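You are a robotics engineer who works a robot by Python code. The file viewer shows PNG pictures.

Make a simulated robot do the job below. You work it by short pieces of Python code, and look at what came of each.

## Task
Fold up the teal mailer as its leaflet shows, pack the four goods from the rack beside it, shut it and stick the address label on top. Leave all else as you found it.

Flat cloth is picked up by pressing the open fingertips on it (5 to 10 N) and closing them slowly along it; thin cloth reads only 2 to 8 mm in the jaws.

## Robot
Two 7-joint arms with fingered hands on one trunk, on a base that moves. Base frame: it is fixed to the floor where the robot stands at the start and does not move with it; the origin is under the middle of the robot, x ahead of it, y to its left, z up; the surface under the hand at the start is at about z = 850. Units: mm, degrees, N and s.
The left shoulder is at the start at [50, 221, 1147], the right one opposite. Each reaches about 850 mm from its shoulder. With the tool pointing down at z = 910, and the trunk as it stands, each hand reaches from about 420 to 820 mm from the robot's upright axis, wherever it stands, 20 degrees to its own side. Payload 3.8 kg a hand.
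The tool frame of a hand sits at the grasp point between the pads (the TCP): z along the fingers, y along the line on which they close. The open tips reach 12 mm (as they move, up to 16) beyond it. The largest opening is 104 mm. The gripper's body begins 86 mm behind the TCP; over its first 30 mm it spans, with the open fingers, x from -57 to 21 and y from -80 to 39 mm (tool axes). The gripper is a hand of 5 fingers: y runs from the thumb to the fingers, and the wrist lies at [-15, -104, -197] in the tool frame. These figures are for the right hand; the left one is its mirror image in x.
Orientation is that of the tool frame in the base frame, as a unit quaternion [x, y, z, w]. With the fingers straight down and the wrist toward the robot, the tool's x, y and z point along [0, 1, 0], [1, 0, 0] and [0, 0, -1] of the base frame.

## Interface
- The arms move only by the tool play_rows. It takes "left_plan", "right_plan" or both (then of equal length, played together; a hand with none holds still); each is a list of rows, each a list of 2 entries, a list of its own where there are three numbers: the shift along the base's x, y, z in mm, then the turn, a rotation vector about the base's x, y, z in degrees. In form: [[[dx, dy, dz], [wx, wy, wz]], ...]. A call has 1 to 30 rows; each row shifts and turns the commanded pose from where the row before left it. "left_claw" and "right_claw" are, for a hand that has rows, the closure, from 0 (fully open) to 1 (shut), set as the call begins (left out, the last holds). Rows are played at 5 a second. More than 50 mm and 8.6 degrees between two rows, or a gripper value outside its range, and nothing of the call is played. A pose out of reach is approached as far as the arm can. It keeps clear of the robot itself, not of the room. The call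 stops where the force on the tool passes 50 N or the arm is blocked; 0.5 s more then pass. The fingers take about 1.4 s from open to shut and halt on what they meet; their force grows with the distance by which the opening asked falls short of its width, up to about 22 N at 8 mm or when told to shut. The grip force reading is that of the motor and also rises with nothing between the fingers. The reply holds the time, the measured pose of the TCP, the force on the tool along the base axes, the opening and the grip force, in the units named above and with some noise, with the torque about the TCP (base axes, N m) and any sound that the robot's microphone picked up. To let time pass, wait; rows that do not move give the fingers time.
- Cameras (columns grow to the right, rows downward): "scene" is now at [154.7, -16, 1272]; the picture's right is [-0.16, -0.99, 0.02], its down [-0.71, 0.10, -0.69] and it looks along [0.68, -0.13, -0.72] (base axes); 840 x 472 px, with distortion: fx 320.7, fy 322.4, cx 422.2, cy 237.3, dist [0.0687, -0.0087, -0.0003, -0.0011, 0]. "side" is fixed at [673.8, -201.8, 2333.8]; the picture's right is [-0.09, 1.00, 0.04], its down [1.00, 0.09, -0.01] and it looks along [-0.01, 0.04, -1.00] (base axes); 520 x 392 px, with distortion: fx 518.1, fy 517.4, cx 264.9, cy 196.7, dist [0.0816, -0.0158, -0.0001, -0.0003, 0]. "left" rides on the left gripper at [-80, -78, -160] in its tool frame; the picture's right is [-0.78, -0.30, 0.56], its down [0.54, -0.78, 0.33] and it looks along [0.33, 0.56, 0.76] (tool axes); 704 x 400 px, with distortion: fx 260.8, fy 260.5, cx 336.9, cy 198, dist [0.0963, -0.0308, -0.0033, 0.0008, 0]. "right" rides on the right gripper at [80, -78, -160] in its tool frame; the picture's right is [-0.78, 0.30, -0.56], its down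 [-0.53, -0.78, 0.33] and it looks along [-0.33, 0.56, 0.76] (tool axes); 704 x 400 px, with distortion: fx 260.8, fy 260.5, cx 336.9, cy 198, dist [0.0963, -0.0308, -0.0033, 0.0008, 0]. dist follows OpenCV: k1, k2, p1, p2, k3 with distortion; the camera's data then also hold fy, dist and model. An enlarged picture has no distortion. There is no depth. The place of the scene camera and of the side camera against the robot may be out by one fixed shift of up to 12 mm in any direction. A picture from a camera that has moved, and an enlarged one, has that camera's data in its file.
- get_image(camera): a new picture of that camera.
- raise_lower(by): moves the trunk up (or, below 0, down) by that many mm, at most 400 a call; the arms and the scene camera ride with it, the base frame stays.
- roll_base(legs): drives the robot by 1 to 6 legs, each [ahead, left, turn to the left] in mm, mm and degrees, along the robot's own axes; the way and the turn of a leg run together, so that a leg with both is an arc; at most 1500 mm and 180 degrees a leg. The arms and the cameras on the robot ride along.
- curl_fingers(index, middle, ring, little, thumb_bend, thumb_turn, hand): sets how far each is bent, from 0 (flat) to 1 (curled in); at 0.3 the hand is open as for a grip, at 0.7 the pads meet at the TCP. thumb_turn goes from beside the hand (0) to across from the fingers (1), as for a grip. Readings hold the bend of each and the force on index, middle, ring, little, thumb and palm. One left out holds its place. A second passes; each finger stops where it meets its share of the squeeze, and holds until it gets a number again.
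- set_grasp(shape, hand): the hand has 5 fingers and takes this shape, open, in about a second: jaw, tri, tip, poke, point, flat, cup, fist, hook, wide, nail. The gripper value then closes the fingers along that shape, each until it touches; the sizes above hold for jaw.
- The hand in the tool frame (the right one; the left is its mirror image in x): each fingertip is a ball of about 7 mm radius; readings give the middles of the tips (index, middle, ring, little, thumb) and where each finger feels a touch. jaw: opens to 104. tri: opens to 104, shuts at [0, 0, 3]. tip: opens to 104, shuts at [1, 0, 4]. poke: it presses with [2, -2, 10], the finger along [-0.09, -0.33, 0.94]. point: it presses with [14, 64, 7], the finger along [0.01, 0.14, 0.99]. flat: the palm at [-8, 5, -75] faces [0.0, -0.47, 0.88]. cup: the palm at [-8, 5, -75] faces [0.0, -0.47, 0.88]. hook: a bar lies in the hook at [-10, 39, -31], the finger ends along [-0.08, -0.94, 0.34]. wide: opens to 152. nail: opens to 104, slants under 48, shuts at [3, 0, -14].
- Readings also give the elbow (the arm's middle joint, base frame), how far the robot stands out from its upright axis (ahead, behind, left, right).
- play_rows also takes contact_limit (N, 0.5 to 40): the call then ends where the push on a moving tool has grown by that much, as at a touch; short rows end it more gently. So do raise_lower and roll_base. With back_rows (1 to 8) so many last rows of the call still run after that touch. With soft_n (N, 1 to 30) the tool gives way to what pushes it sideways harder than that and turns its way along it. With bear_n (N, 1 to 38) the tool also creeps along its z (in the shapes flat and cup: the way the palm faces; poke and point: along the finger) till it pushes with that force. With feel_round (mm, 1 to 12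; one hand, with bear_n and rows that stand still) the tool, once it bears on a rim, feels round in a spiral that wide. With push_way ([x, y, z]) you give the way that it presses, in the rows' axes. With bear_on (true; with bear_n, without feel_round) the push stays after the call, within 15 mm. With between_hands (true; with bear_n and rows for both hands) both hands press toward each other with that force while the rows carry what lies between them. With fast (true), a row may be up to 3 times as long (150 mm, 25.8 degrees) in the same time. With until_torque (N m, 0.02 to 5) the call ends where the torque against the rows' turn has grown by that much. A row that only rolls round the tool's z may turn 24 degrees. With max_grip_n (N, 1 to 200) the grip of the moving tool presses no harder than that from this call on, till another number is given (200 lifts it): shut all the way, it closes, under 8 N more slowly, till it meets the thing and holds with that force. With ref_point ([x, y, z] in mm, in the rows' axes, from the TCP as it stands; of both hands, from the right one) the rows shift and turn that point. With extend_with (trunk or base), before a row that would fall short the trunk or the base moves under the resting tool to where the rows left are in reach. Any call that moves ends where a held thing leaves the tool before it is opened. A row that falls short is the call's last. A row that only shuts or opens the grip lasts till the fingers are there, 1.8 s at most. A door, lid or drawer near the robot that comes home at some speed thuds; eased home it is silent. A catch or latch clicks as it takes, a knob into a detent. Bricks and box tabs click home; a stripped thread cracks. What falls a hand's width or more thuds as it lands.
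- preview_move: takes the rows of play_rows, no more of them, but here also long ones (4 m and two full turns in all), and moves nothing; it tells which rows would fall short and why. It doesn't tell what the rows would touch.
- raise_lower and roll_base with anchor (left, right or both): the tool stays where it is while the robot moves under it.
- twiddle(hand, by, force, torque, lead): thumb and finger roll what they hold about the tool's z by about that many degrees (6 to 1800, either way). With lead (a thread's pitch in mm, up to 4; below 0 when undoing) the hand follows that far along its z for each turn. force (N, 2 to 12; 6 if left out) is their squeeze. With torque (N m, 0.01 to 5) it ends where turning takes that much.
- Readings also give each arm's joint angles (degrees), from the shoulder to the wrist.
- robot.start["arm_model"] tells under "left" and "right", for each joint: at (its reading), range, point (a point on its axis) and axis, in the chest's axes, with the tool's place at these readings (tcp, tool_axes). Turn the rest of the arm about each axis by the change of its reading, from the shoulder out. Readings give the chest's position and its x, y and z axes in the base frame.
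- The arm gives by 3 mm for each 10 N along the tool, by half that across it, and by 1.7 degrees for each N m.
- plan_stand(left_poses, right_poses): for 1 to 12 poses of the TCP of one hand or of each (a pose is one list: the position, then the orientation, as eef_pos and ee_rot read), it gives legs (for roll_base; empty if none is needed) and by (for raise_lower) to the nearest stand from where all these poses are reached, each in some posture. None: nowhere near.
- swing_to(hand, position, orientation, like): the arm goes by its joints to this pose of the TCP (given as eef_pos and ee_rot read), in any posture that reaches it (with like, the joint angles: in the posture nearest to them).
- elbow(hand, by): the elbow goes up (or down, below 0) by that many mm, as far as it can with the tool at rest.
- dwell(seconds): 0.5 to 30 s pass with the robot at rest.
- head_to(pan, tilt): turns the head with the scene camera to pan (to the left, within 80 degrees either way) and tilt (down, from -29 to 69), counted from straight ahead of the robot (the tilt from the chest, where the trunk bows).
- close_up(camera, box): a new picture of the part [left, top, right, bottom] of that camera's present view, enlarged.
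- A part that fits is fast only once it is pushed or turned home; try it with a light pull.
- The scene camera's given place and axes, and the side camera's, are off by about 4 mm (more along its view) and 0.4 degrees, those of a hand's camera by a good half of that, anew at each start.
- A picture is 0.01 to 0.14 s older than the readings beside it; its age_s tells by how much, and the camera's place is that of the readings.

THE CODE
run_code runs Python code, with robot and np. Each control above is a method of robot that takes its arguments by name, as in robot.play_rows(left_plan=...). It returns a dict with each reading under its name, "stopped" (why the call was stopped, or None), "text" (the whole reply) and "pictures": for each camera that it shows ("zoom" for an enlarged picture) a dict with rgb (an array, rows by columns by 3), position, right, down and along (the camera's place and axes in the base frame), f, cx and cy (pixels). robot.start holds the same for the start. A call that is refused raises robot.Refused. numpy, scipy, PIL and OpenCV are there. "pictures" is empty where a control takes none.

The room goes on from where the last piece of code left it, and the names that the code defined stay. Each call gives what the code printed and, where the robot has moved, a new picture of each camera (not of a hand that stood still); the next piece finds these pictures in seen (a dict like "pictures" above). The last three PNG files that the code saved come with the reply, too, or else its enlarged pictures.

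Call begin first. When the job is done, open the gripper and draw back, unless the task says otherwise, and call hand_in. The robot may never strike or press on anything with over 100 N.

Request:
begin()

```text
The code runs in /workdir/runs/start0.
time_s: 0.0
left_eef_pos: [615.1, 61.7, 1071.3]
left_ee_rot: [0.707, 0.708, 0.0, 0.0]
left_wrist_force: [-0.2, -0.5, 0.2]
left_moment: [0.01, -0.02, 0.05]
left_grip_width: 103.5
left_gripper_force: 0.0
left_shape: jaw
left_bend: [0.3, 0.3, 0.3, 0.3, 0.3, 0.97]
left_finger forces: [0.1, 0.0, 0.1, 0.0, 0.1, 0.0]
left_fingertips: [[-6.0, 57.8, 3.3], [10.4, 58.9, 4.0], [27.9, 60.1, -0.1], [43.7, 56.7, -19.4], [0.6, -58.9, 1.7]]
left_joint angles: [73.1, 5.7, -30.6, 85.2, 19.1, -106.5, 31.2]
left_elbow: [326.2, 235.5, 1047.0]
right_eef_pos: [441.3, -286.7, 1112.4]
right_ee_rot: [0.707, 0.707, -0.001, 0.0]
right_wrist_force: [0.2, -0.1, -1.0]
right_moment: [0.04, 0.01, 0.01]
right_grip_width: 103.6
right_gripper_force: 0.1
right_shape: jaw
right_bend: [0.3, 0.3, 0.3, 0.3, 0.3, 0.97]
right_finger forces: [0.1, 0.0, 0.1, 0.1, 0.0, 0.0]
right_fingertips: [[6.0, 57.6, 3.4], [-11.0, 59.0, 4.7], [-28.1, 59.2, -0.4], [-42.8, 56.1, -18.5], [0.2, -59.4, 2.2]]
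right_joint angles: [11.0, 110.3, 20.7, 125.3, 95.5, -68.2, 43.7]
right_elbow: [70.8, -493.7, 1255.7]
trunk travel left (down, up): [-225.0, 231.0]
robot x, y, heading: [-1.1, -0.9, -0.0]
stands out: [691.0, 316.0, 303.0, 569.0]
chest position: [11.8, -0.3, 1152.9]
chest axes: [[0.99, 0.0, -0.1411], [0.0, 1.0, 0.0001], [0.1411, -0.0001, 0.99]]
head pan, tilt: [-9.5, 38.2]
at 0 s; pictures: scene, right, left, side
```

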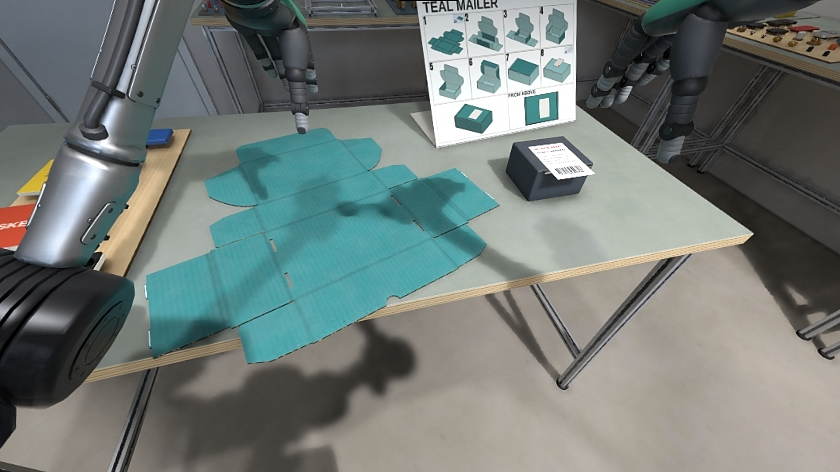

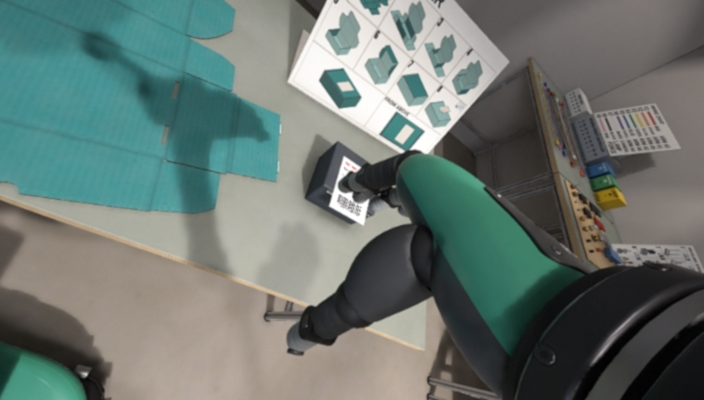

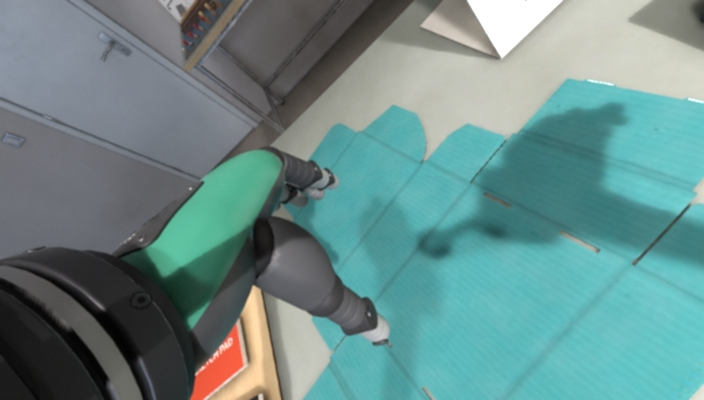

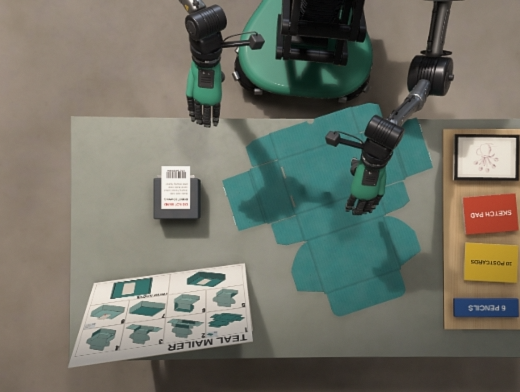

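```python
import numpy as np
from PIL import Image
print(robot.start.keys())
print(robot.start['arm_model'])
r=robot.close_up(camera='scene',box=[410,0,590,150])
Image.fromarray(r['pictures']['zoom']['rgb']).save('a.png')
print(r['text'])
r=robot.close_up(camera='side',box=[60,250,270,380])
Image.fromarray(r['pictures']['zoom']['rgb'][::-1,::-1]).save('b.png')
r=robot.close_up(camera='side',box=[210,80,520,340])
Image.fromarray(r['pictures']['zoom']['rgb']).save('c.png')
```

```text
dict_keys(['stopped', 'text', 'time_s', 'left_eef_pos', 'left_ee_rot', 'left_wrist_force', 'left_moment', 'left_grip_width', 'left_gripper_force', 'left_shape', 'left_bend', 'left_finger forces', 'left_fingertips', 'left_joint angles', 'left_elbow', 'right_eef_pos', 'right_ee_rot', 'right_wrist_force', 'right_moment', 'right_grip_width', 'right_gripper_force', 'right_shape', 'right_bend', 'right_finger forces', 'right_fingertips', 'right_joint angles', 'right_elbow', 'trunk travel left (down, up)', 'robot x, y, heading', 'stands out', 'chest position', 'chest axes', 'head pan, tilt', 'pictures', 'arm_model'])
{'left': {'at': [73.1, 5.75, -30.58, 85.18, 19.15, -106.54, 31.17], 'range': [[-66.0, 170.0], [-23.0, 147.0], [-147.0, 147.0], [2.0, 144.0], [-164.0, 164.0], [-115.0, 115.0], [-172.0, 172.0]], 'point': [[39.7, 152.2, 0.2], [39.7, 221.2, 0.2], [123.1, 230.0, -25.1], [326.5, 235.5, -60.2], [393.5, 187.6, 11.3], [477.8, 77.0, 185.7], [516.7, 77.1, 146.9]], 'axis': [[0.0, -1.0, 0.0001], [0.2904, 0.0001, 0.9569], [-0.9521, -0.1001, 0.2889], [-0.0652, -0.8567, -0.5117], [-0.3777, 0.4958, -0.782], [-0.3645, -0.856, -0.3667], [-0.7084, -0.0006, 0.7058]], 'slides': [False, False, False, False, False, False, False], 'tcp': [609.0, 62.2, 5.2], 'tool_axes': [[-0.0009, 1.0, 0.0], [0.99, 0.0009, 0.141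], [0.141, 0.0002, -0.99]]}, 'right': {'at': [10.95, 110.32, 20.69, 125.3, 95.54, -68.22, 43.73], 'range': [[-66.0, 170.0], [-23.0, 147.0], [-147.0, 147.0], [2.0, 144.0], [-164.0, 164.0], [-115.0, 115.0], [-172.0, 172.0]], 'point': [[39.7, -152.0, 0.2], [39.7, -221.0, 0.2], [33.9, -303.2, 30.1], [45.7, -491.2, 114.7], [136.0, -444.4, 154.0], [300.2, -301.2, 201.6], [339.2, -301.2, 162.8]], 'axis': [[0.0, -1.0, 0.0001], [-0.9817, 0.0, -0.1902], [-0.0661, -0.9377, 0.341], [-0.5137, 0.325, 0.7941], [0.7363, 0.642, 0.2136], [0.4879, -0.7225, 0.4898], [0.7085, 0.0, -0.7057]], 'slides': [False, False, False, False, False, False, False], 'tcp': [431.5, -286.2, 21.1], 'tool_axes': [[-0.0001, 1.0, -0.0001], [0.99, 0.0001, 0.1412], [0.1412, -0.0001, -0.99]]}}
3.31 times; it has an f, cx and cy of its own
at 0 s; pictures: a.png, b.png, c.png
```

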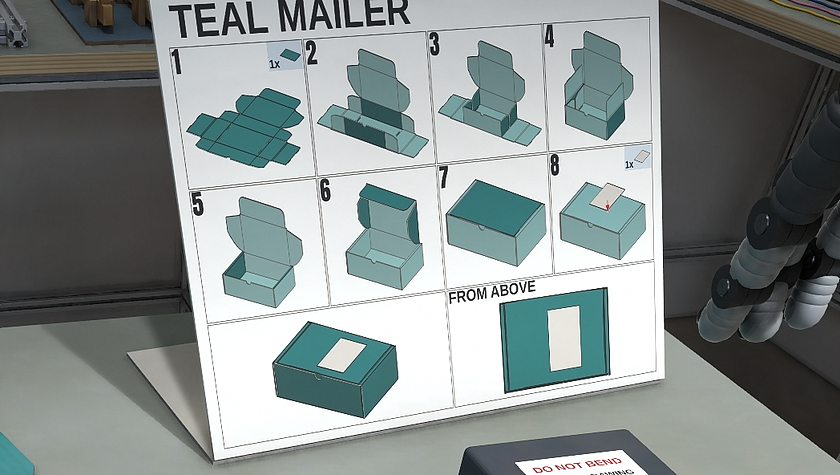

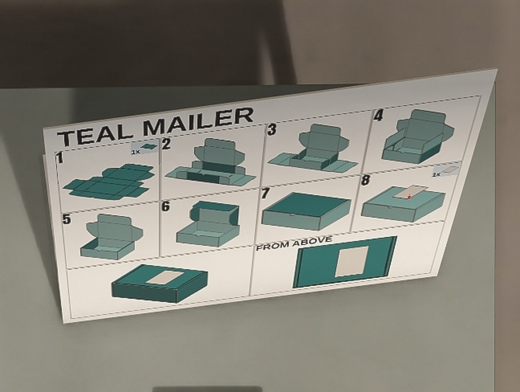

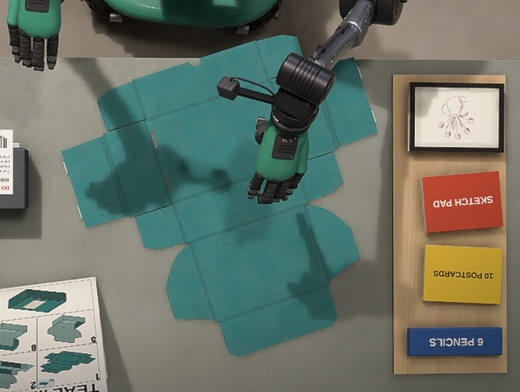

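```python
boxes=[[440,0,515,62],[495,0,570,62],[445,55,520,112]]
r=robot.close_up(camera='scene',box=[420,5,510,62]); Image.fromarray(r['pictures']['zoom']['rgb']).save('a.png');print(r['text'])
r=robot.close_up(camera='scene',box=[490,0,580,57]); Image.fromarray(r['pictures']['zoom']['rgb']).save('b.png')
r=robot.close_up(camera='scene',box=[420,50,510,107]); Image.fromarray(r['pictures']['zoom']['rgb']).save('c.png')
```

```text
8.88 times; it has an f, cx and cy of its own
at 0 s; pictures: a.png, b.png, c.png
```

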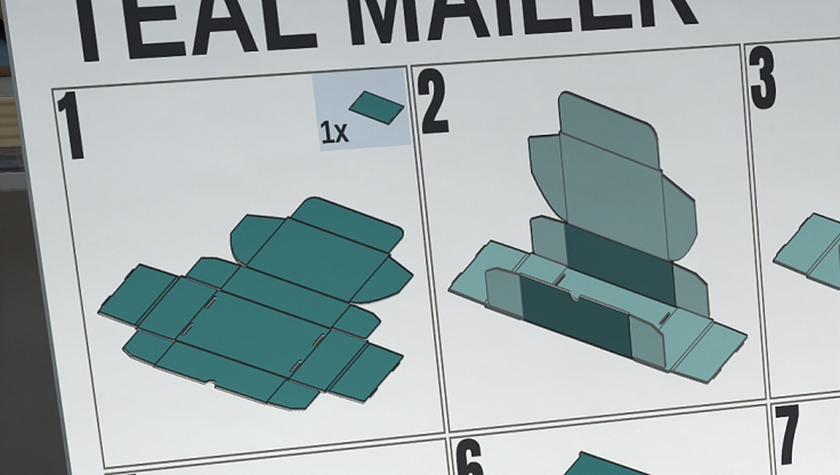

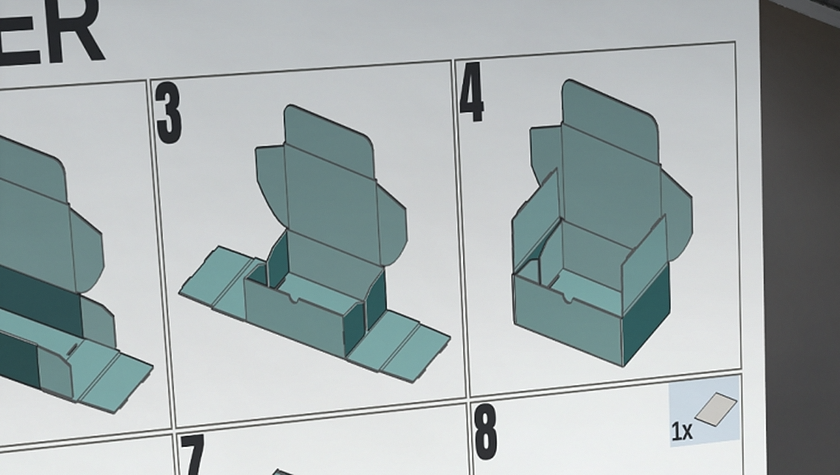

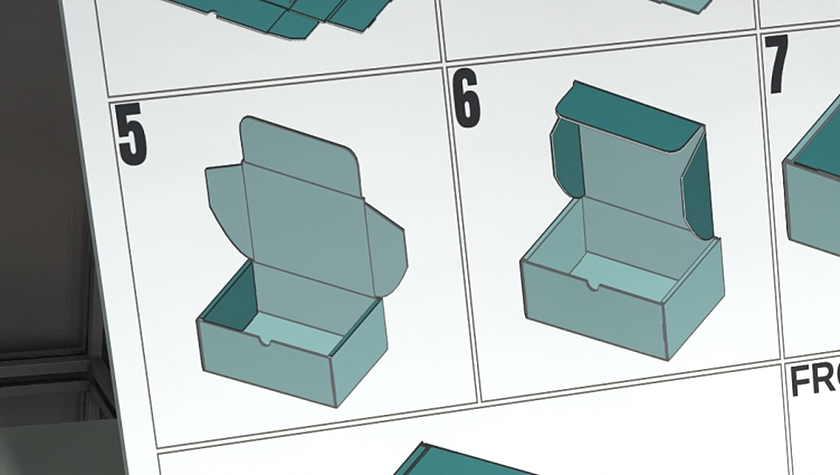

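```python
r=robot.close_up(camera='scene',box=[495,40,585,97]); Image.fromarray(r['pictures']['zoom']['rgb']).save('a.png');print(r['text'])
r=robot.close_up(camera='scene',box=[440,80,580,150]); Image.fromarray(r['pictures']['zoom']['rgb']).save('b.png')
r=robot.close_up(camera='scene',box=[485,125,615,210]); Image.fromarray(r['pictures']['zoom']['rgb']).save('c.png')
```

```text
8.58 times; it has an f, cx and cy of its own
at 0 s; pictures: a.png, b.png, c.png
```

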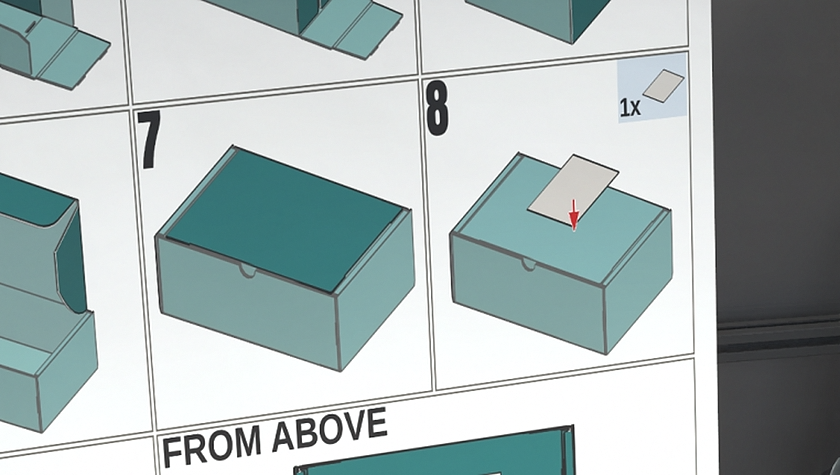

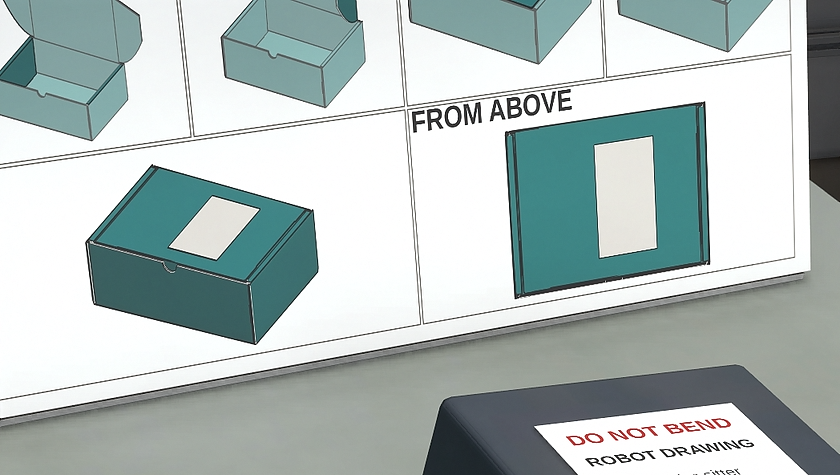

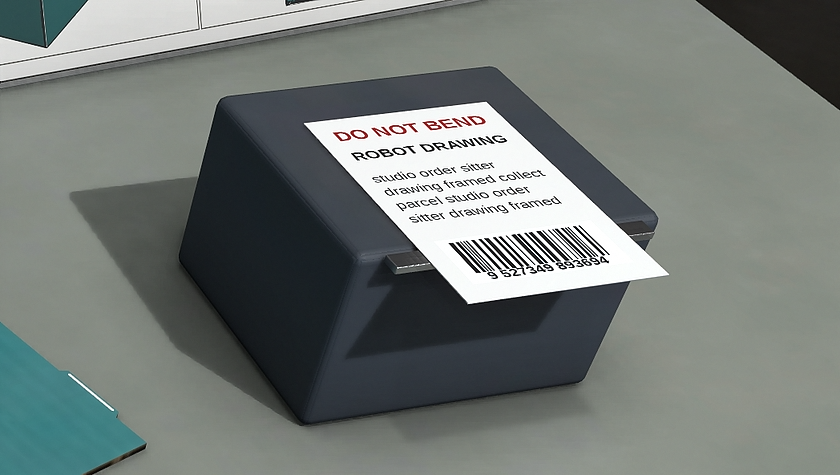

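```python
lib = r'''
import numpy as np, cv2
from PIL import Image, ImageDraw
from scipy.spatial.transform import Rotation as Rot
S={'last':robot.start}
def upd(r):
    if r is not None and 'left_eef_pos' in r: S['last']=r
    return r
def pos(h): return np.array(S['last'][h+'_eef_pos'],float)
def rot(h): return Rot.from_quat(S['last'][h+'_ee_rot'])
def frc(h): return np.array(S['last'][h+'_wrist_force'],float)
def brief(r=None,hs=('left','right')):
    r=r or S['last']
    for h in hs:
        R=Rot.from_quat(r[h+'_ee_rot']).as_matrix()
        print(h,'p',r[h+'_eef_pos'],'y',R[:,1].round(2),'z',R[:,2].round(2),'F',r[h+'_wrist_force'],'w',r[h+'_grip_width'],'gf',r[h+'_gripper_force'],'ff',r[h+'_finger forces'])
    if r.get('stopped'): print('STOPPED',r['stopped'])
    for k in r:
        if 'sound' in k or 'hear' in k: print(k,r[k])
def unit(v):
    v=np.array(v,float); return v/np.linalg.norm(v)
def frame(z,y):
    z=unit(z); y=np.array(y,float); y=unit(y-z*(y@z)); x=np.cross(y,z)
    return Rot.from_matrix(np.c_[x,y,z])
def cam_K(p):
    return np.array([[p['f'],0,p['cx']],[0,p.get('fy',p['f']),p['cy']],[0,0,1.]]), np.array(p.get('dist',[0,0,0,0,0]) if p.get('dist') is not None else [0,0,0,0,0],float)
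def cam_R(p):
    return np.array([p['right'],p['down'],p['along']],float)
def ray(p,uv):
    K,d=cam_K(p)
    n=cv2.undistortPointsIter(np.array(uv,float).reshape(-1,1,2),K,d,None,None,(3,50,1e-7)).reshape(-1,2)
    v=np.c_[n,np.ones(len(n))]@cam_R(p)
    return v/np.linalg.norm(v,axis=1,keepdims=True)
def onz(p,uv,z):
    v=ray(p,uv); o=np.array(p['position'],float)
    return o+v*((z-o[2])/v[:,2])[:,None]
def proj(p,P):
    K,d=cam_K(p)
    Q=(np.array(P,float).reshape(-1,3)-np.array(p['position'],float))@cam_R(p).T
    uv,_=cv2.projectPoints(Q.reshape(-1,1,3),np.zeros(3),np.zeros(3),K,d)
    return uv.reshape(-1,2)
def tri(obs):
    A=np.zeros((3,3));b=np.zeros(3);L=[]
    for p,uv in obs:
        v=ray(p,uv)[0];o=np.array(p['position'],float);M=np.eye(3)-np.outer(v,v);A+=M;b+=M@o;L.append((M,o))
    X=np.linalg.solve(A,b)
    return X,[round(float(np.linalg.norm(M@(X-o))),1) for M,o in L]
def img(c):
    return robot.get_image(camera=c)['pictures'][c]
def zoom(c,box,name=None):
    p=robot.close_up(camera=c,box=[int(b) for b in box])['pictures']['zoom']
    if name: Image.fromarray(p['rgb']).save(name)
    return p
def save(p,name):
    Image.fromarray(p['rgb'] if isinstance(p,dict) else p).save(name)
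'''
open('lib0.py','w').write(lib)
exec(lib)
p=robot.start['pictures']['scene']
print({k:v for k,v in p.items() if k!='rgb'})
print(robot.preview_move(left_plan=[[[-150,300,60],[0,0,0]]])['text'])
```

```text
{'position': array([ 154.7,  -16. , 1272. ]), 'right': array([-0.1629, -0.9864,  0.0231]), 'down': array([-0.7143,  0.1017, -0.6924]), 'along': array([ 0.6806, -0.1293, -0.7211]), 'f': 320.7, 'cx': 422.2, 'cy': 237.3, 'fy': 322.4, 'dist': array([ 0.0687, -0.0087, -0.0003, -0.0011,  0.    ]), 'model': 'radial', 'age_s': 0.045}
every row is in reach
left fingertips at the last pose, as now bent (base frame): [[523.0, 356.0, 1128.0], [524.0, 373.0, 1127.0], [525.0, 390.0, 1131.0], [522.0, 405.0, 1150.0], [406.0, 362.0, 1129.0]]
at 0 s; pictures: scene, side
```

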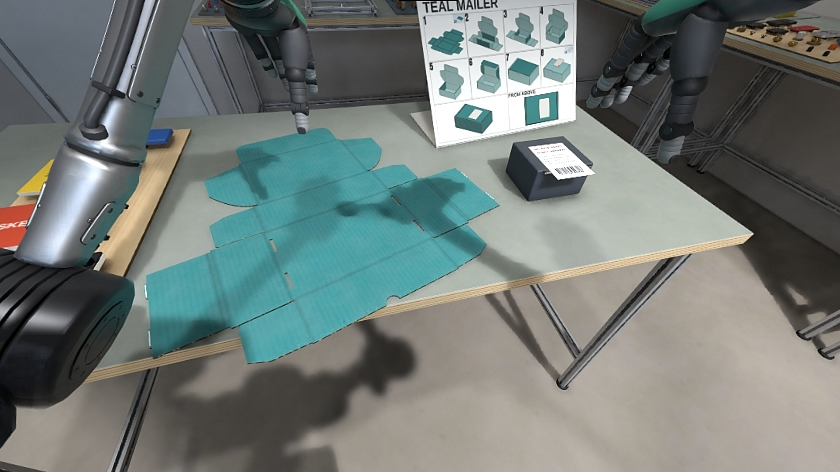

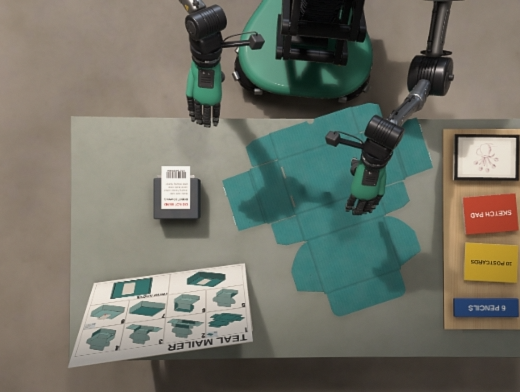

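```python
lib = r'''
def rows_to(p0,R0,p1,R1,step=30,ang=7,n=None):
    d=np.array(p1,float)-p0; w=(R1*R0.inv()).as_rotvec(degrees=True)
    if n is None: n=max(1,int(np.ceil(max(np.linalg.norm(d)/step,np.linalg.norm(w)/ang))))
    return [[(d/n).tolist(),(w/n).tolist()] for _ in range(n)]
Z=[[0,0,0],[0,0,0]]
def play(L=None,Rr=None,**kw):
    n=max(len(L or []),len(Rr or []))
    r=None
    for i in range(0,n,30):
        a=dict(kw)
        if L: a['left_plan']=(L+[Z]*(n-len(L)))[i:i+30]
        if Rr: a['right_plan']=(Rr+[Z]*(n-len(Rr)))[i:i+30]
        r=upd(robot.play_rows(**a))
        if r['stopped']: print('stopped:',r['stopped']); break
    return r
def go(h,p=None,R=None,step=30,ang=7,claw=None,**kw):
    p=pos(h) if p is None else np.array(p,float); R=rot(h) if R is None else R
    rows=rows_to(pos(h),rot(h),p,R,step,ang)
    if claw is not None: kw[h+'_claw']=claw
    r=play(rows,None,**kw) if h=='left' else play(None,rows,**kw)
    e=np.linalg.norm(pos(h)-p); ea=np.degrees((rot(h)*R.inv()).magnitude())
    if (e>3 or ea>2) and not r['stopped']: print(h,'off by',(pos(h)-p).round(1),round(ea,1),'|',extra(r))
    return r
def rel(h,d,w=(0,0,0),step=30,ang=7,claw=None,tail=0,**kw):
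    n=max(1,int(np.ceil(max(np.linalg.norm(d)/step,np.linalg.norm(w)/ang))))
    rows=[[(np.array(d,float)/n).tolist(),(np.array(w,float)/n).tolist()] for _ in range(n)]+[Z]*tail
    if claw is not None: kw[h+'_claw']=claw
    return play(rows,None,**kw) if h=='left' else play(None,rows,**kw)
def extra(r):
    keys=[k for k in robot.start.keys()]
    return ' / '.join(l for l in r['text'].split('\n') if not any(l.startswith(k+':') for k in keys) and not l.startswith('at '))
def pv(h,p,R):
    d=np.array(p,float)-pos(h); w=(R*rot(h).inv()).as_rotvec(degrees=True)
    t=robot.preview_move(**{h+'_plan':[[d.tolist(),w.tolist()]]})['text']
    return ' / '.join(l for l in t.split('\n') if 'fingertips at' not in l and not l.startswith('at '))
DOWN=frame([0,0,-1],[1,0,0])
'''
open('lib1.py','w').write(lib)
exec(lib)
r=go('left',[380,420,1150],DOWN)
brief()
r=upd(robot.head_to(pan=12,tilt=42))
print(r['text'])
```

```text
left p [379.7, 420.1, 1148.2] y [1. 0. 0.] z [ 0.  0. -1.] F [-0.4, 0.3, -0.1] w 103.5 gf 0.0 ff [0.0, 0.0, 0.0, 0.0, 0.0, 0.0]
right p [441.3, -286.8, 1112.2] y [ 1. -0. -0.] z [-0. -0. -1.] F [-1.4, 0.1, 0.0] w 103.6 gf 0.0 ff [0.0, 0.0, 0.1, 0.0, 0.0, 0.0]
time_s: 4.9
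left_eef_pos: [379.5, 420.2, 1148.1]
left_ee_rot: [0.707, 0.707, 0.0, 0.0]
left_wrist_force: [-0.7, -0.5, 0.0]
left_moment: [0.01, 0.01, 0.01]
left_grip_width: 103.5
left_gripper_force: 0.0
left_shape: jaw
left_bend: [0.3, 0.3, 0.3, 0.3, 0.3, 0.97]
left_finger forces: [0.1, 0.0, 0.0, 0.0, 0.0, 0.0]
left_fingertips: [[-6.0, 57.8, 3.3], [10.4, 58.9, 4.0], [27.9, 60.1, -0.1], [43.7, 56.7, -19.4], [0.6, -58.9, 1.7]]
left_joint angles: [67.1, 113.2, -29.8, 118.5, 106.4, -74.8, 16.1]
left_elbow: [-25.5, 495.0, 1217.4]
right_eef_pos: [441.0, -286.6, 1112.5]
right_ee_rot: [0.707, 0.707, -0.001, 0.0]
right_wrist_force: [-0.2, 0.4, -0.4]
right_moment: [0.0, -0.01, 0.02]
right_grip_width: 103.6
right_gripper_force: 0.0
right_shape: jaw
right_bend: [0.3, 0.3, 0.3, 0.3, 0.3, 0.97]
right_finger forces: [0.0, 0.0, 0.0, 0.1, 0.0, 0.0]
right_fingertips: [[6.0, 57.6, 3.4], [-11.0, 59.0, 4.7], [-28.1, 59.2, -0.4], [-42.8, 56.1, -18.5], [0.2, -59.4, 2.2]]
right_joint angles: [11.4, 110.3, 20.9, 125.2, 95.9, -68.6, 43.6]
right_elbow: [73.6, -492.1, 1256.8]
trunk travel left (down, up): [-225.0, 231.0]
robot x, y, heading: [-1.1, -0.9, -0.0]
stands out: [517.0, 316.0, 566.0, 569.0]
chest position: [11.6, 0.6, 1150.2]
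chest axes: [[0.9896, 0.0, -0.1437], [0.0, 1.0, 0.0], [0.1437, 0.0, 0.9896]]
head pan, tilt: [12.1, 42.0]
at 5 s; pictures: scene, left, side
```

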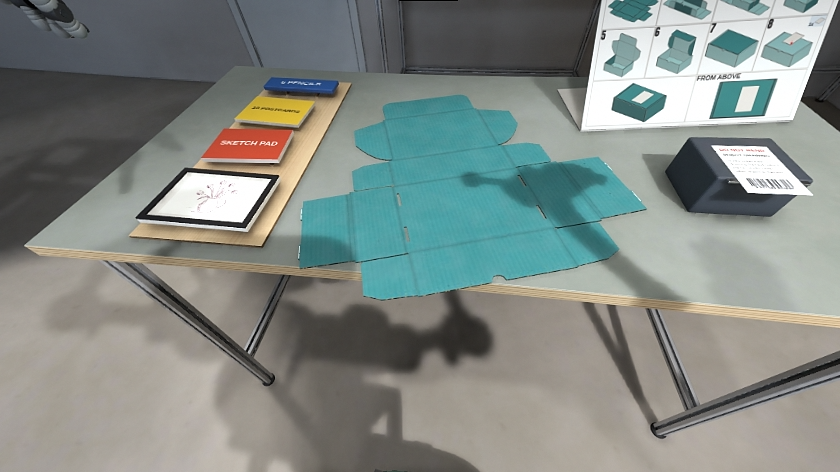

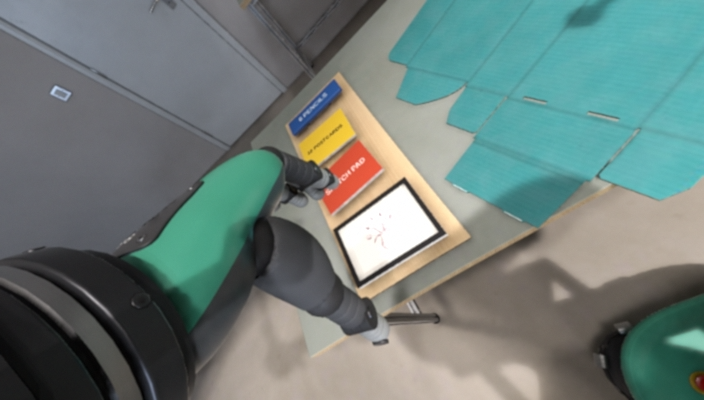

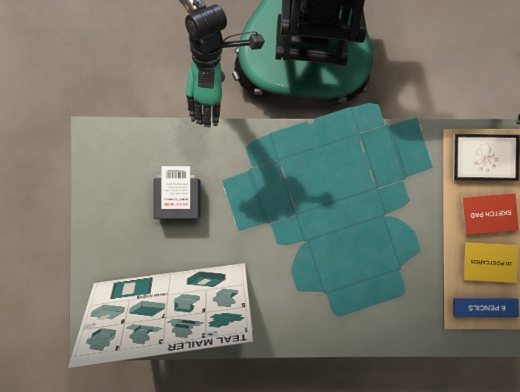

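```python
zs=zoom('side',[205,90,455,325],'a.png')
z1=zoom('scene',[285,140,660,310],'b.png')
z2=zoom('scene',[330,85,570,200],'c.png')
for z in (zs,z1,z2): print(z['rgb'].shape,{k:v for k,v in z.items() if k!='rgb'})
```

```text
(392, 520, 3) {'position': array([ 673.8, -201.8, 2333.8]), 'right': array([-0.0871,  0.9953,  0.0429]), 'down': array([ 0.9961,  0.0876, -0.0104]), 'along': array([-0.0141,  0.0418, -0.999 ]), 'f': 866.8, 'cx': 152.5, 'cy': 177.8, 'age_s': 0.025}
(475, 840, 3) {'position': array([ 150.9,   19.5, 1263.5]), 'right': array([ 0.2067, -0.9779, -0.03  ]), 'down': array([-0.7545, -0.1398, -0.6412]), 'along': array([ 0.6228,  0.1552, -0.7668]), 'f': 736.0, 'cx': 310.6, 'cy': 264.8, 'age_s': 0.019}
(475, 840, 3) {'position': array([ 150.9,   19.5, 1263.5]), 'right': array([ 0.2067, -0.9779, -0.03  ]), 'down': array([-0.7545, -0.1398, -0.6412]), 'along': array([ 0.6228,  0.1552, -0.7668]), 'f': 1135.0, 'cx': 323.6, 'cy': 565.9, 'age_s': 0.019}
at 5 s; pictures: a.png, b.png, c.png
```

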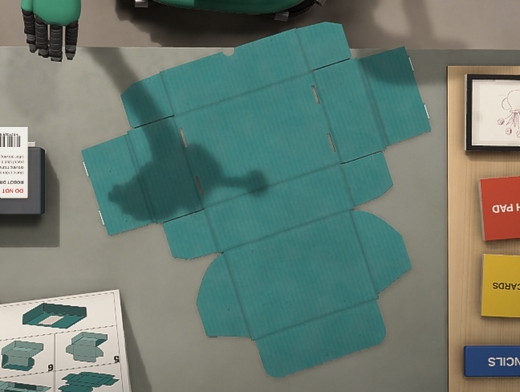

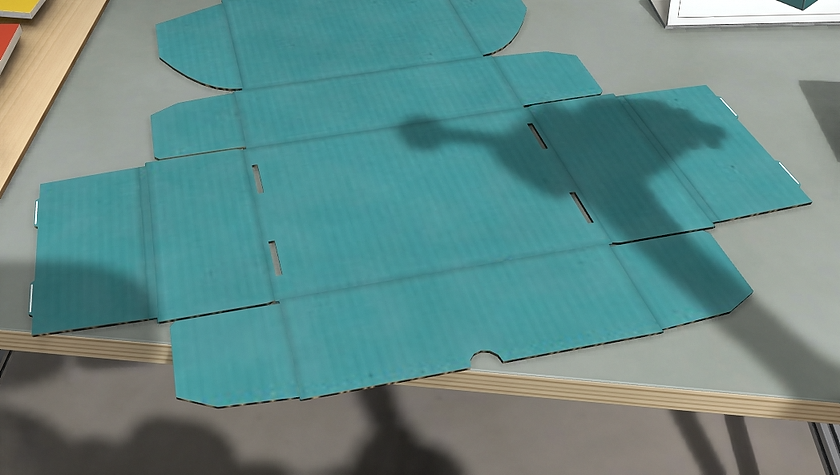

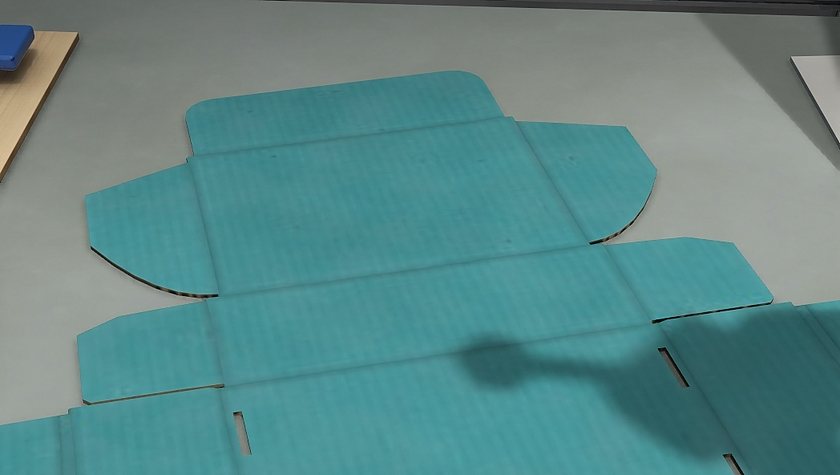

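```python
lib=r'''
def ortho(p,O,eu,ev,ur,vr,s=2,grid=50,name=None,marks=()):
    # picture: columns = u increasing, rows = v decreasing
    us=np.arange(ur[0],ur[1],1/s); vs=np.arange(vr[1],vr[0],-1/s)
    U,V=np.meshgrid(us,vs)
    P=np.array(O,float)+U[...,None]*np.array(eu,float)+V[...,None]*np.array(ev,float)
    Q=(P.reshape(-1,3)-np.array(p['position'],float))@cam_R(p).T
    K,d=cam_K(p); x=Q[:,0]/Q[:,2]; y=Q[:,1]/Q[:,2]; r2=x*x+y*y
    k=1+d[0]*r2+d[1]*r2**2+d[4]*r2**3
    xd=x*k+2*d[2]*x*y+d[3]*(r2+2*x*x); yd=y*k+d[2]*(r2+2*y*y)+2*d[3]*x*y
    mx=(K[0,0]*xd+K[0,2]).reshape(U.shape).astype('f4'); my=(K[1,1]*yd+K[1,2]).reshape(U.shape).astype('f4')
    mx[((Q[:,2]<=0)|(r2>3.2)).reshape(U.shape)]=-10
    im=cv2.remap(np.ascontiguousarray(p['rgb']),mx,my,cv2.INTER_CUBIC)
    if grid:
        ov=im.copy()
        for u in np.arange(np.ceil(ur[0]/grid)*grid,ur[1],grid):
            c=int(round((u-ur[0])*s)); cv2.line(ov,(c,0),(c,im.shape[0]),(255,255,0),1)
        for v in np.arange(np.ceil(vr[0]/grid)*grid,vr[1],grid):
            c=int(round((vr[1]-v)*s)); cv2.line(ov,(0,c),(im.shape[1],c),(255,255,0),1)
        im=cv2.addWeighted(im,.72,ov,.28,0)
        for u in np.arange(np.ceil(ur[0]/grid)*grid,ur[1],grid):
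            cv2.putText(im,'%d'%u,(int((u-ur[0])*s)+2,11),0,.38,(255,0,0),1)
        for v in np.arange(np.ceil(vr[0]/grid)*grid,vr[1],grid):
            cv2.putText(im,'%d'%v,(1,int((vr[1]-v)*s)-2),0,.38,(255,0,0),1)
    for m in marks:
        cv2.drawMarker(im,(int((m[0]-ur[0])*s),int((vr[1]-m[1])*s)),(255,0,0),0,9,1)
    if name: save(im,name)
    return im
'''
open('lib2.py','w').write(lib)
exec(lib)
for z,n in ((zs,'s'),(z1,'z1')):
    pass
print(onz(z1,[[281,301],[611,243],[525,107],[245,148]],853).round(1))
print(onz(zs,[[314,69],[177,115],[207,207],[340,164]],853).round(1))
sc=img('scene')
ortho(sc,[0,0,853],[0,-1,0],[1,0,0],(-520,330),(350,1050),s=1.2,name='a.png')
sd=img('side')
ortho(sd,[0,0,853],[0,-1,0],[1,0,0],(-520,330),(350,1050),s=1.2,name='b.png');
```

```text
[[ 448.2  116.1  853. ]
 [ 544.9 -110.   853. ]
 [ 694.4  -44.6  853. ]
 [ 599.7  183.5  853. ]]
[[ 441.4  121.7  853. ]
 [ 542.  -107.4  853. ]
 [ 694.6  -42.3  853. ]
 [ 600.8  180.8  853. ]]
at 5 s; pictures: a.png, b.png
```

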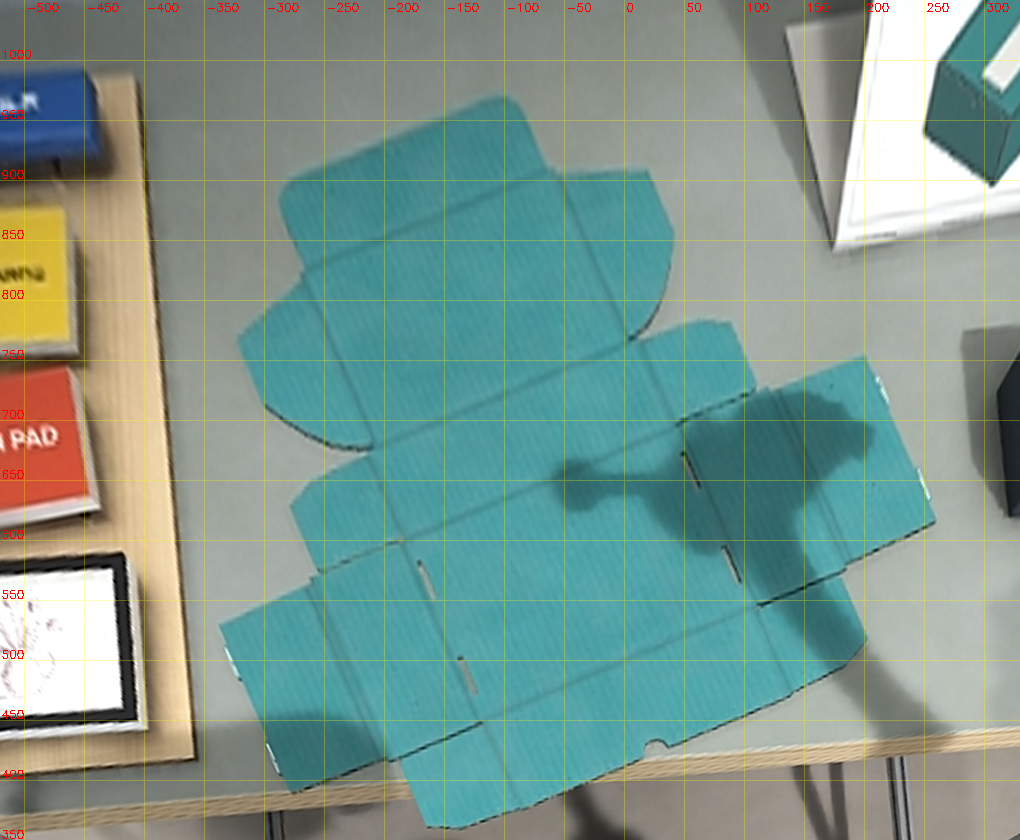

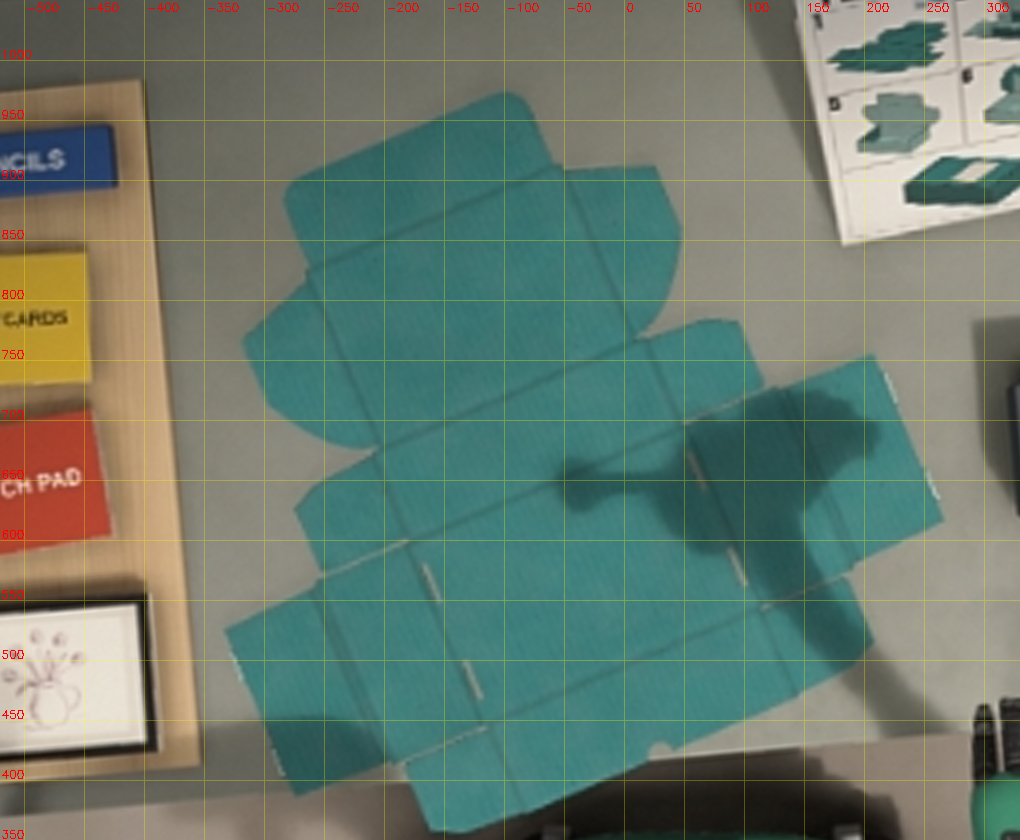

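```python
th=np.radians(23.2)
ev=np.array([np.cos(th),np.sin(th),0]); eu=np.array([np.sin(th),-np.cos(th),0])
O=np.array([571.5,36,853])
ortho(z1,O,eu,ev,(-310,310),(-180,190),s=2,grid=20,name='a.png')
ortho(z2,O,eu,ev,(-240,240),(60,430),s=2,grid=20,name='b.png')
z3=zoom('scene',[110,60,370,255],'c.png')
```

```text
at 5 s; pictures: a.png, b.png, c.png
```

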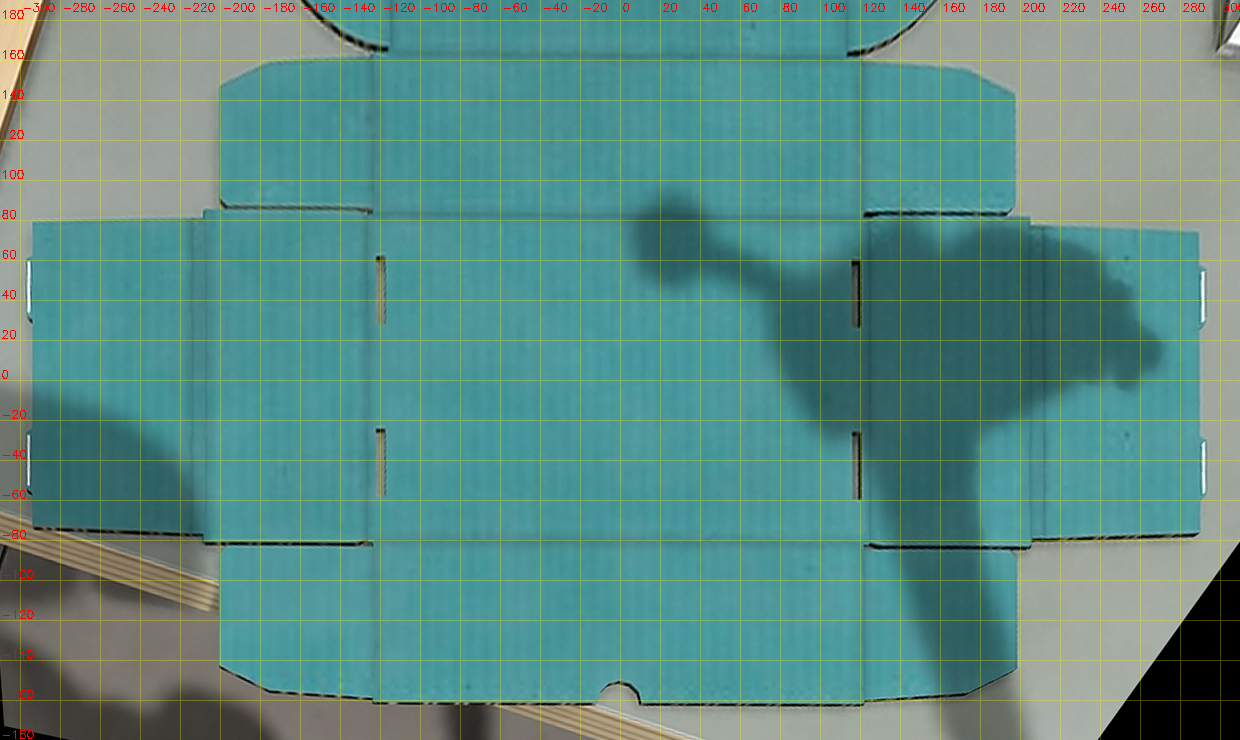

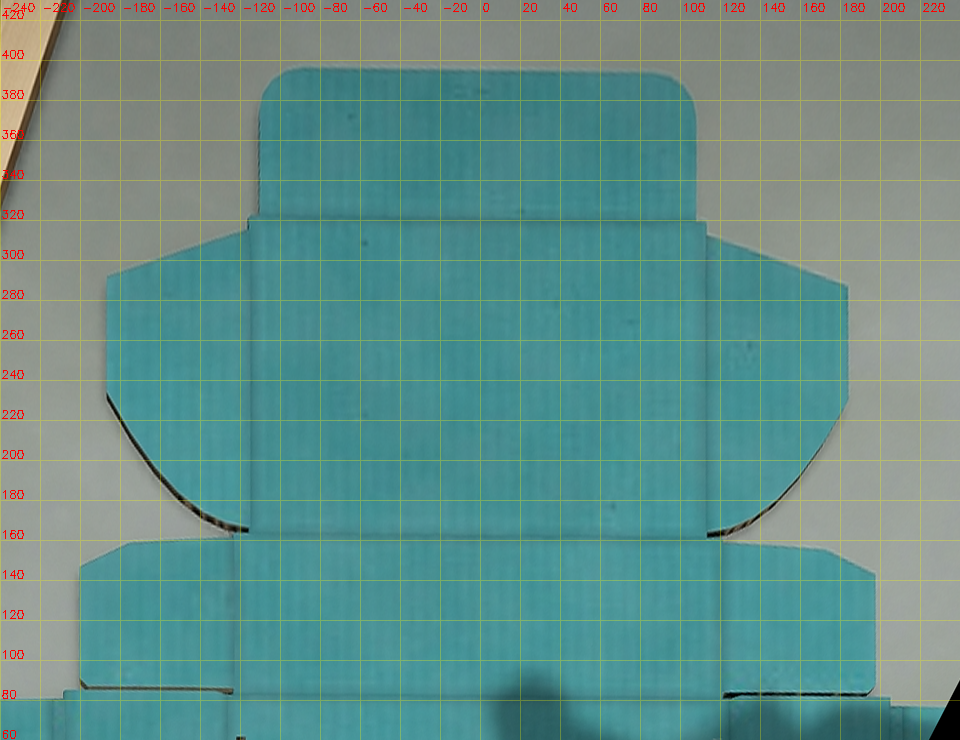

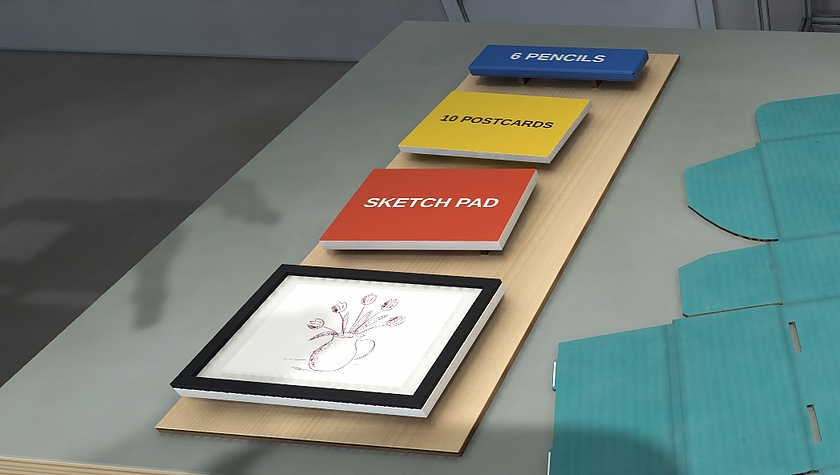

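```python
import time,datetime
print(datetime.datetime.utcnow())
FK={}
for b in (0,0.15,0.3,0.45,0.6,0.7,0.85,1.0):
    r=upd(robot.curl_fingers(hand='right',index=b,middle=b,ring=b,little=b,thumb_bend=0,thumb_turn=0))
    FK[b]=r['right_fingertips']; print(b,r['right_bend'],r['right_fingertips'])
robot.curl_fingers(hand='right',index=0,middle=0,ring=0,little=0)
TK={}
for tt in (0,0.5,1):
  for b in (0,0.3,0.7,1):
    r=upd(robot.curl_fingers(hand='right',thumb_bend=b,thumb_turn=tt))
    TK[(tt,b)]=r['right_fingertips'][4]; print(tt,b,r['right_bend'][4:],r['right_fingertips'][4])
r=upd(robot.set_grasp(hand='right',shape='point')); print(r['right_bend'],r['right_fingertips'])
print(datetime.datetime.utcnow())
```

```text
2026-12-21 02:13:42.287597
0 [0.23, 0.07, 0.02, 0.18, 0.0, 0.74] [[9.1, 67.0, -1.6], [-11.0, 96.6, -13.2], [-31.9, 96.6, -23.2], [-49.4, 65.0, -23.5], [39.9, -79.2, -13.5]]
0.15 [0.19, 0.15, 0.15, 0.15, 0.07, 0.46] [[8.8, 74.4, -4.5], [-11.0, 85.3, -4.4], [-29.8, 80.9, -8.4], [-47.8, 66.3, -26.0], [74.6, -69.3, -31.7]]
0.3 [0.31, 0.3, 0.3, 0.29, 0.0, 0.15] [[6.2, 57.9, 3.6], [-11.1, 58.9, 4.1], [-28.0, 60.1, -0.2], [-43.1, 56.8, -19.4], [102.4, -54.1, -74.9]]
0.45 [0.4, 0.45, 0.45, 0.44, 0.04, 0.0] [[6.1, 45.3, 5.0], [-10.3, 39.7, 4.4], [-28.6, 40.8, -0.2], [-43.6, 43.4, -13.4], [107.7, -44.6, -88.7]]
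0.6 [0.6, 0.6, 0.6, 0.47, 0.04, 0.0] [[6.6, 20.4, 4.0], [-11.2, 20.5, 3.5], [-26.8, 20.3, 0.0], [-41.9, 38.1, -10.8], [107.7, -44.6, -88.7]]
0.7 [0.7, 0.7, 0.7, 0.53, 0.04, 0.0] [[5.3, 6.8, 5.0], [-10.6, 6.8, 4.4], [-26.9, 6.2, 0.3], [-42.1, 26.7, -9.2], [107.7, -44.6, -88.7]]
0.85 [0.77, 0.8, 0.8, 0.63, 0.04, 0.0] [[6.2, -7.8, -7.0], [-9.6, -11.4, -15.7], [-24.2, -14.1, -19.1], [-41.0, 13.1, -9.3], [107.7, -44.6, -88.7]]
1.0 [0.84, 0.92, 0.91, 0.73, 0.04, 0.0] [[4.1, -16.9, -24.0], [-9.9, -18.4, -42.3], [-23.5, -23.5, -44.7], [-40.0, -2.3, -12.3], [107.7, -44.6, -88.7]]
0 0 [0.03, 0.0] [107.7, -44.6, -88.7]
0 0.3 [0.28, 0.01] [108.0, -28.2, -81.1]
0 0.7 [0.36, 0.07] [95.7, 9.3, -62.3]
0 1 [0.95, 0.25] [58.6, 40.0, -52.9]
0.5 0 [0.09, 0.38] [76.4, -56.3, -25.8]
0.5 0.3 [0.32, 0.54] [71.7, -56.3, -20.4]
0.5 0.7 [0.07, 0.48] [63.6, -19.4, -10.4]
0.5 1 [0.87, 0.31] [46.3, 21.8, -20.2]
1 0 [0.21, 0.36] [76.3, -56.5, -26.7]
1 0.3 [0.32, 0.83] [27.4, -60.6, -1.2]
1 0.7 [0.32, 1.0] [-2.3, -18.8, 5.6]
1 1 [0.32, 0.93] [4.2, 12.2, -1.0]
[0.27, 0.98, 0.98, 0.96, 0.0, 0.34] [[14.5, 64.8, -1.3], [-9.6, -6.3, -54.9], [-24.7, -10.2, -59.7], [-35.5, -9.7, -60.8], [24.8, 37.0, -24.0]]
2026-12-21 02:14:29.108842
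at 33 s; pictures: scene, right, side
```

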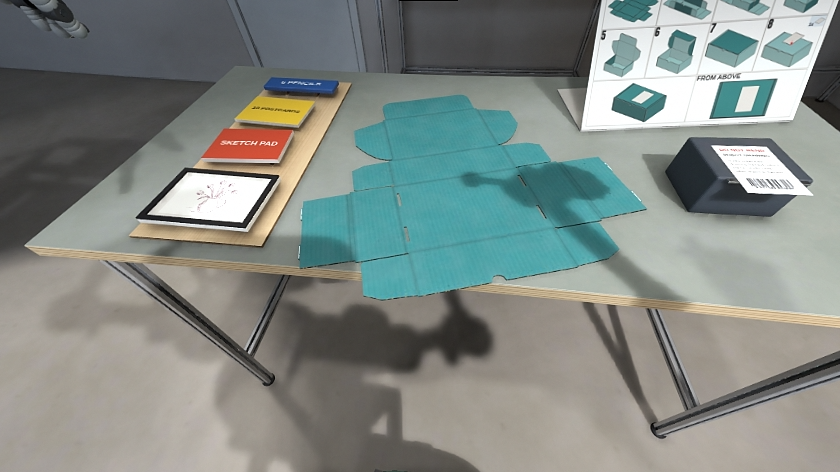

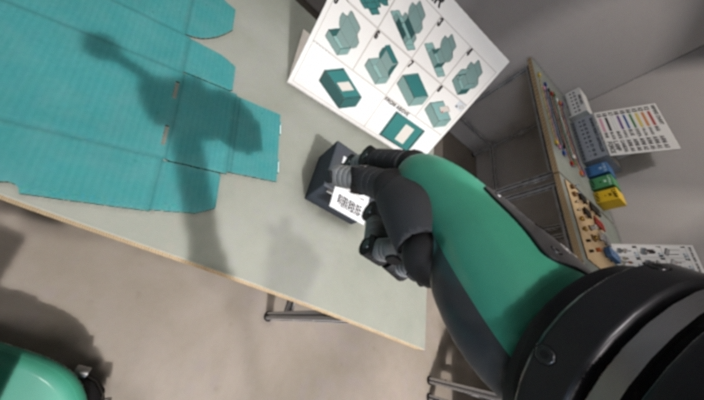

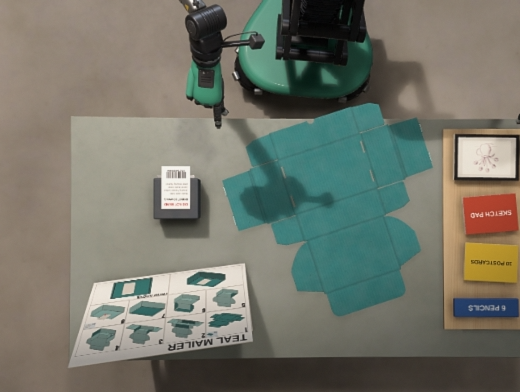

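```python
r=upd(robot.dwell(seconds=1.5)); print(r['right_bend'],r['right_fingertips'])
r=go('right',[520,-150,1080],frame([0,0,-1],[0.35,1,0]))
brief()
upd(robot.head_to(pan=-15,tilt=15))
p=img('scene'); c=proj(p,pos('right')+[0,0,70])[0]; print(c)
zoom('scene',[c[0]-170,c[1]-110,c[0]+170,c[1]+110],'a.png')
upd(robot.set_grasp(hand='right',shape='nail'))
r=play(None,[Z]*10,right_claw=0.6); print(r['right_fingertips'],r['right_grip_width'])
zoom('scene',[c[0]-120,c[1]-50,c[0]+120,c[1]+90],'b.png')
c=proj(p,pos('right'))[0]
zoom('scene',[c[0]-50,c[1]-35,c[0]+50,c[1]+25],'c.png')
```

```text
[0.29, 1.0, 1.0, 1.0, 0.99, 0.87] [[14.1, 62.3, 0.1], [-9.8, -7.6, -57.3], [-24.8, -8.6, -62.4], [-37.8, -10.0, -66.8], [17.7, 30.7, -26.9]]
left p [380.0, 419.9, 1147.7] y [1. 0. 0.] z [ 0.  0. -1.] F [-1.1, -0.3, -0.8] w 103.5 gf 0.1 ff [0.1, 0.1, 0.0, 0.0, 0.1, 0.1]
right p [520.8, -149.2, 1078.5] y [ 0.33  0.94 -0.  ] z [-0.  0. -1.] F [-0.1, 0.5, 0.4] w 96.0 gf 0.1 ff [0.1, 0.0, 0.0, 0.0, 0.0, 0.1]
[439.93833026 239.75209962]
[[1.4, 27.2, -14.6], [-9.1, -3.8, -47.0], [-24.3, -6.8, -55.0], [-36.7, -7.6, -62.1], [0.7, -28.5, -15.6]] 42.2
at 43 s; pictures: scene, right, side, a.png, b.png, c.png
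```

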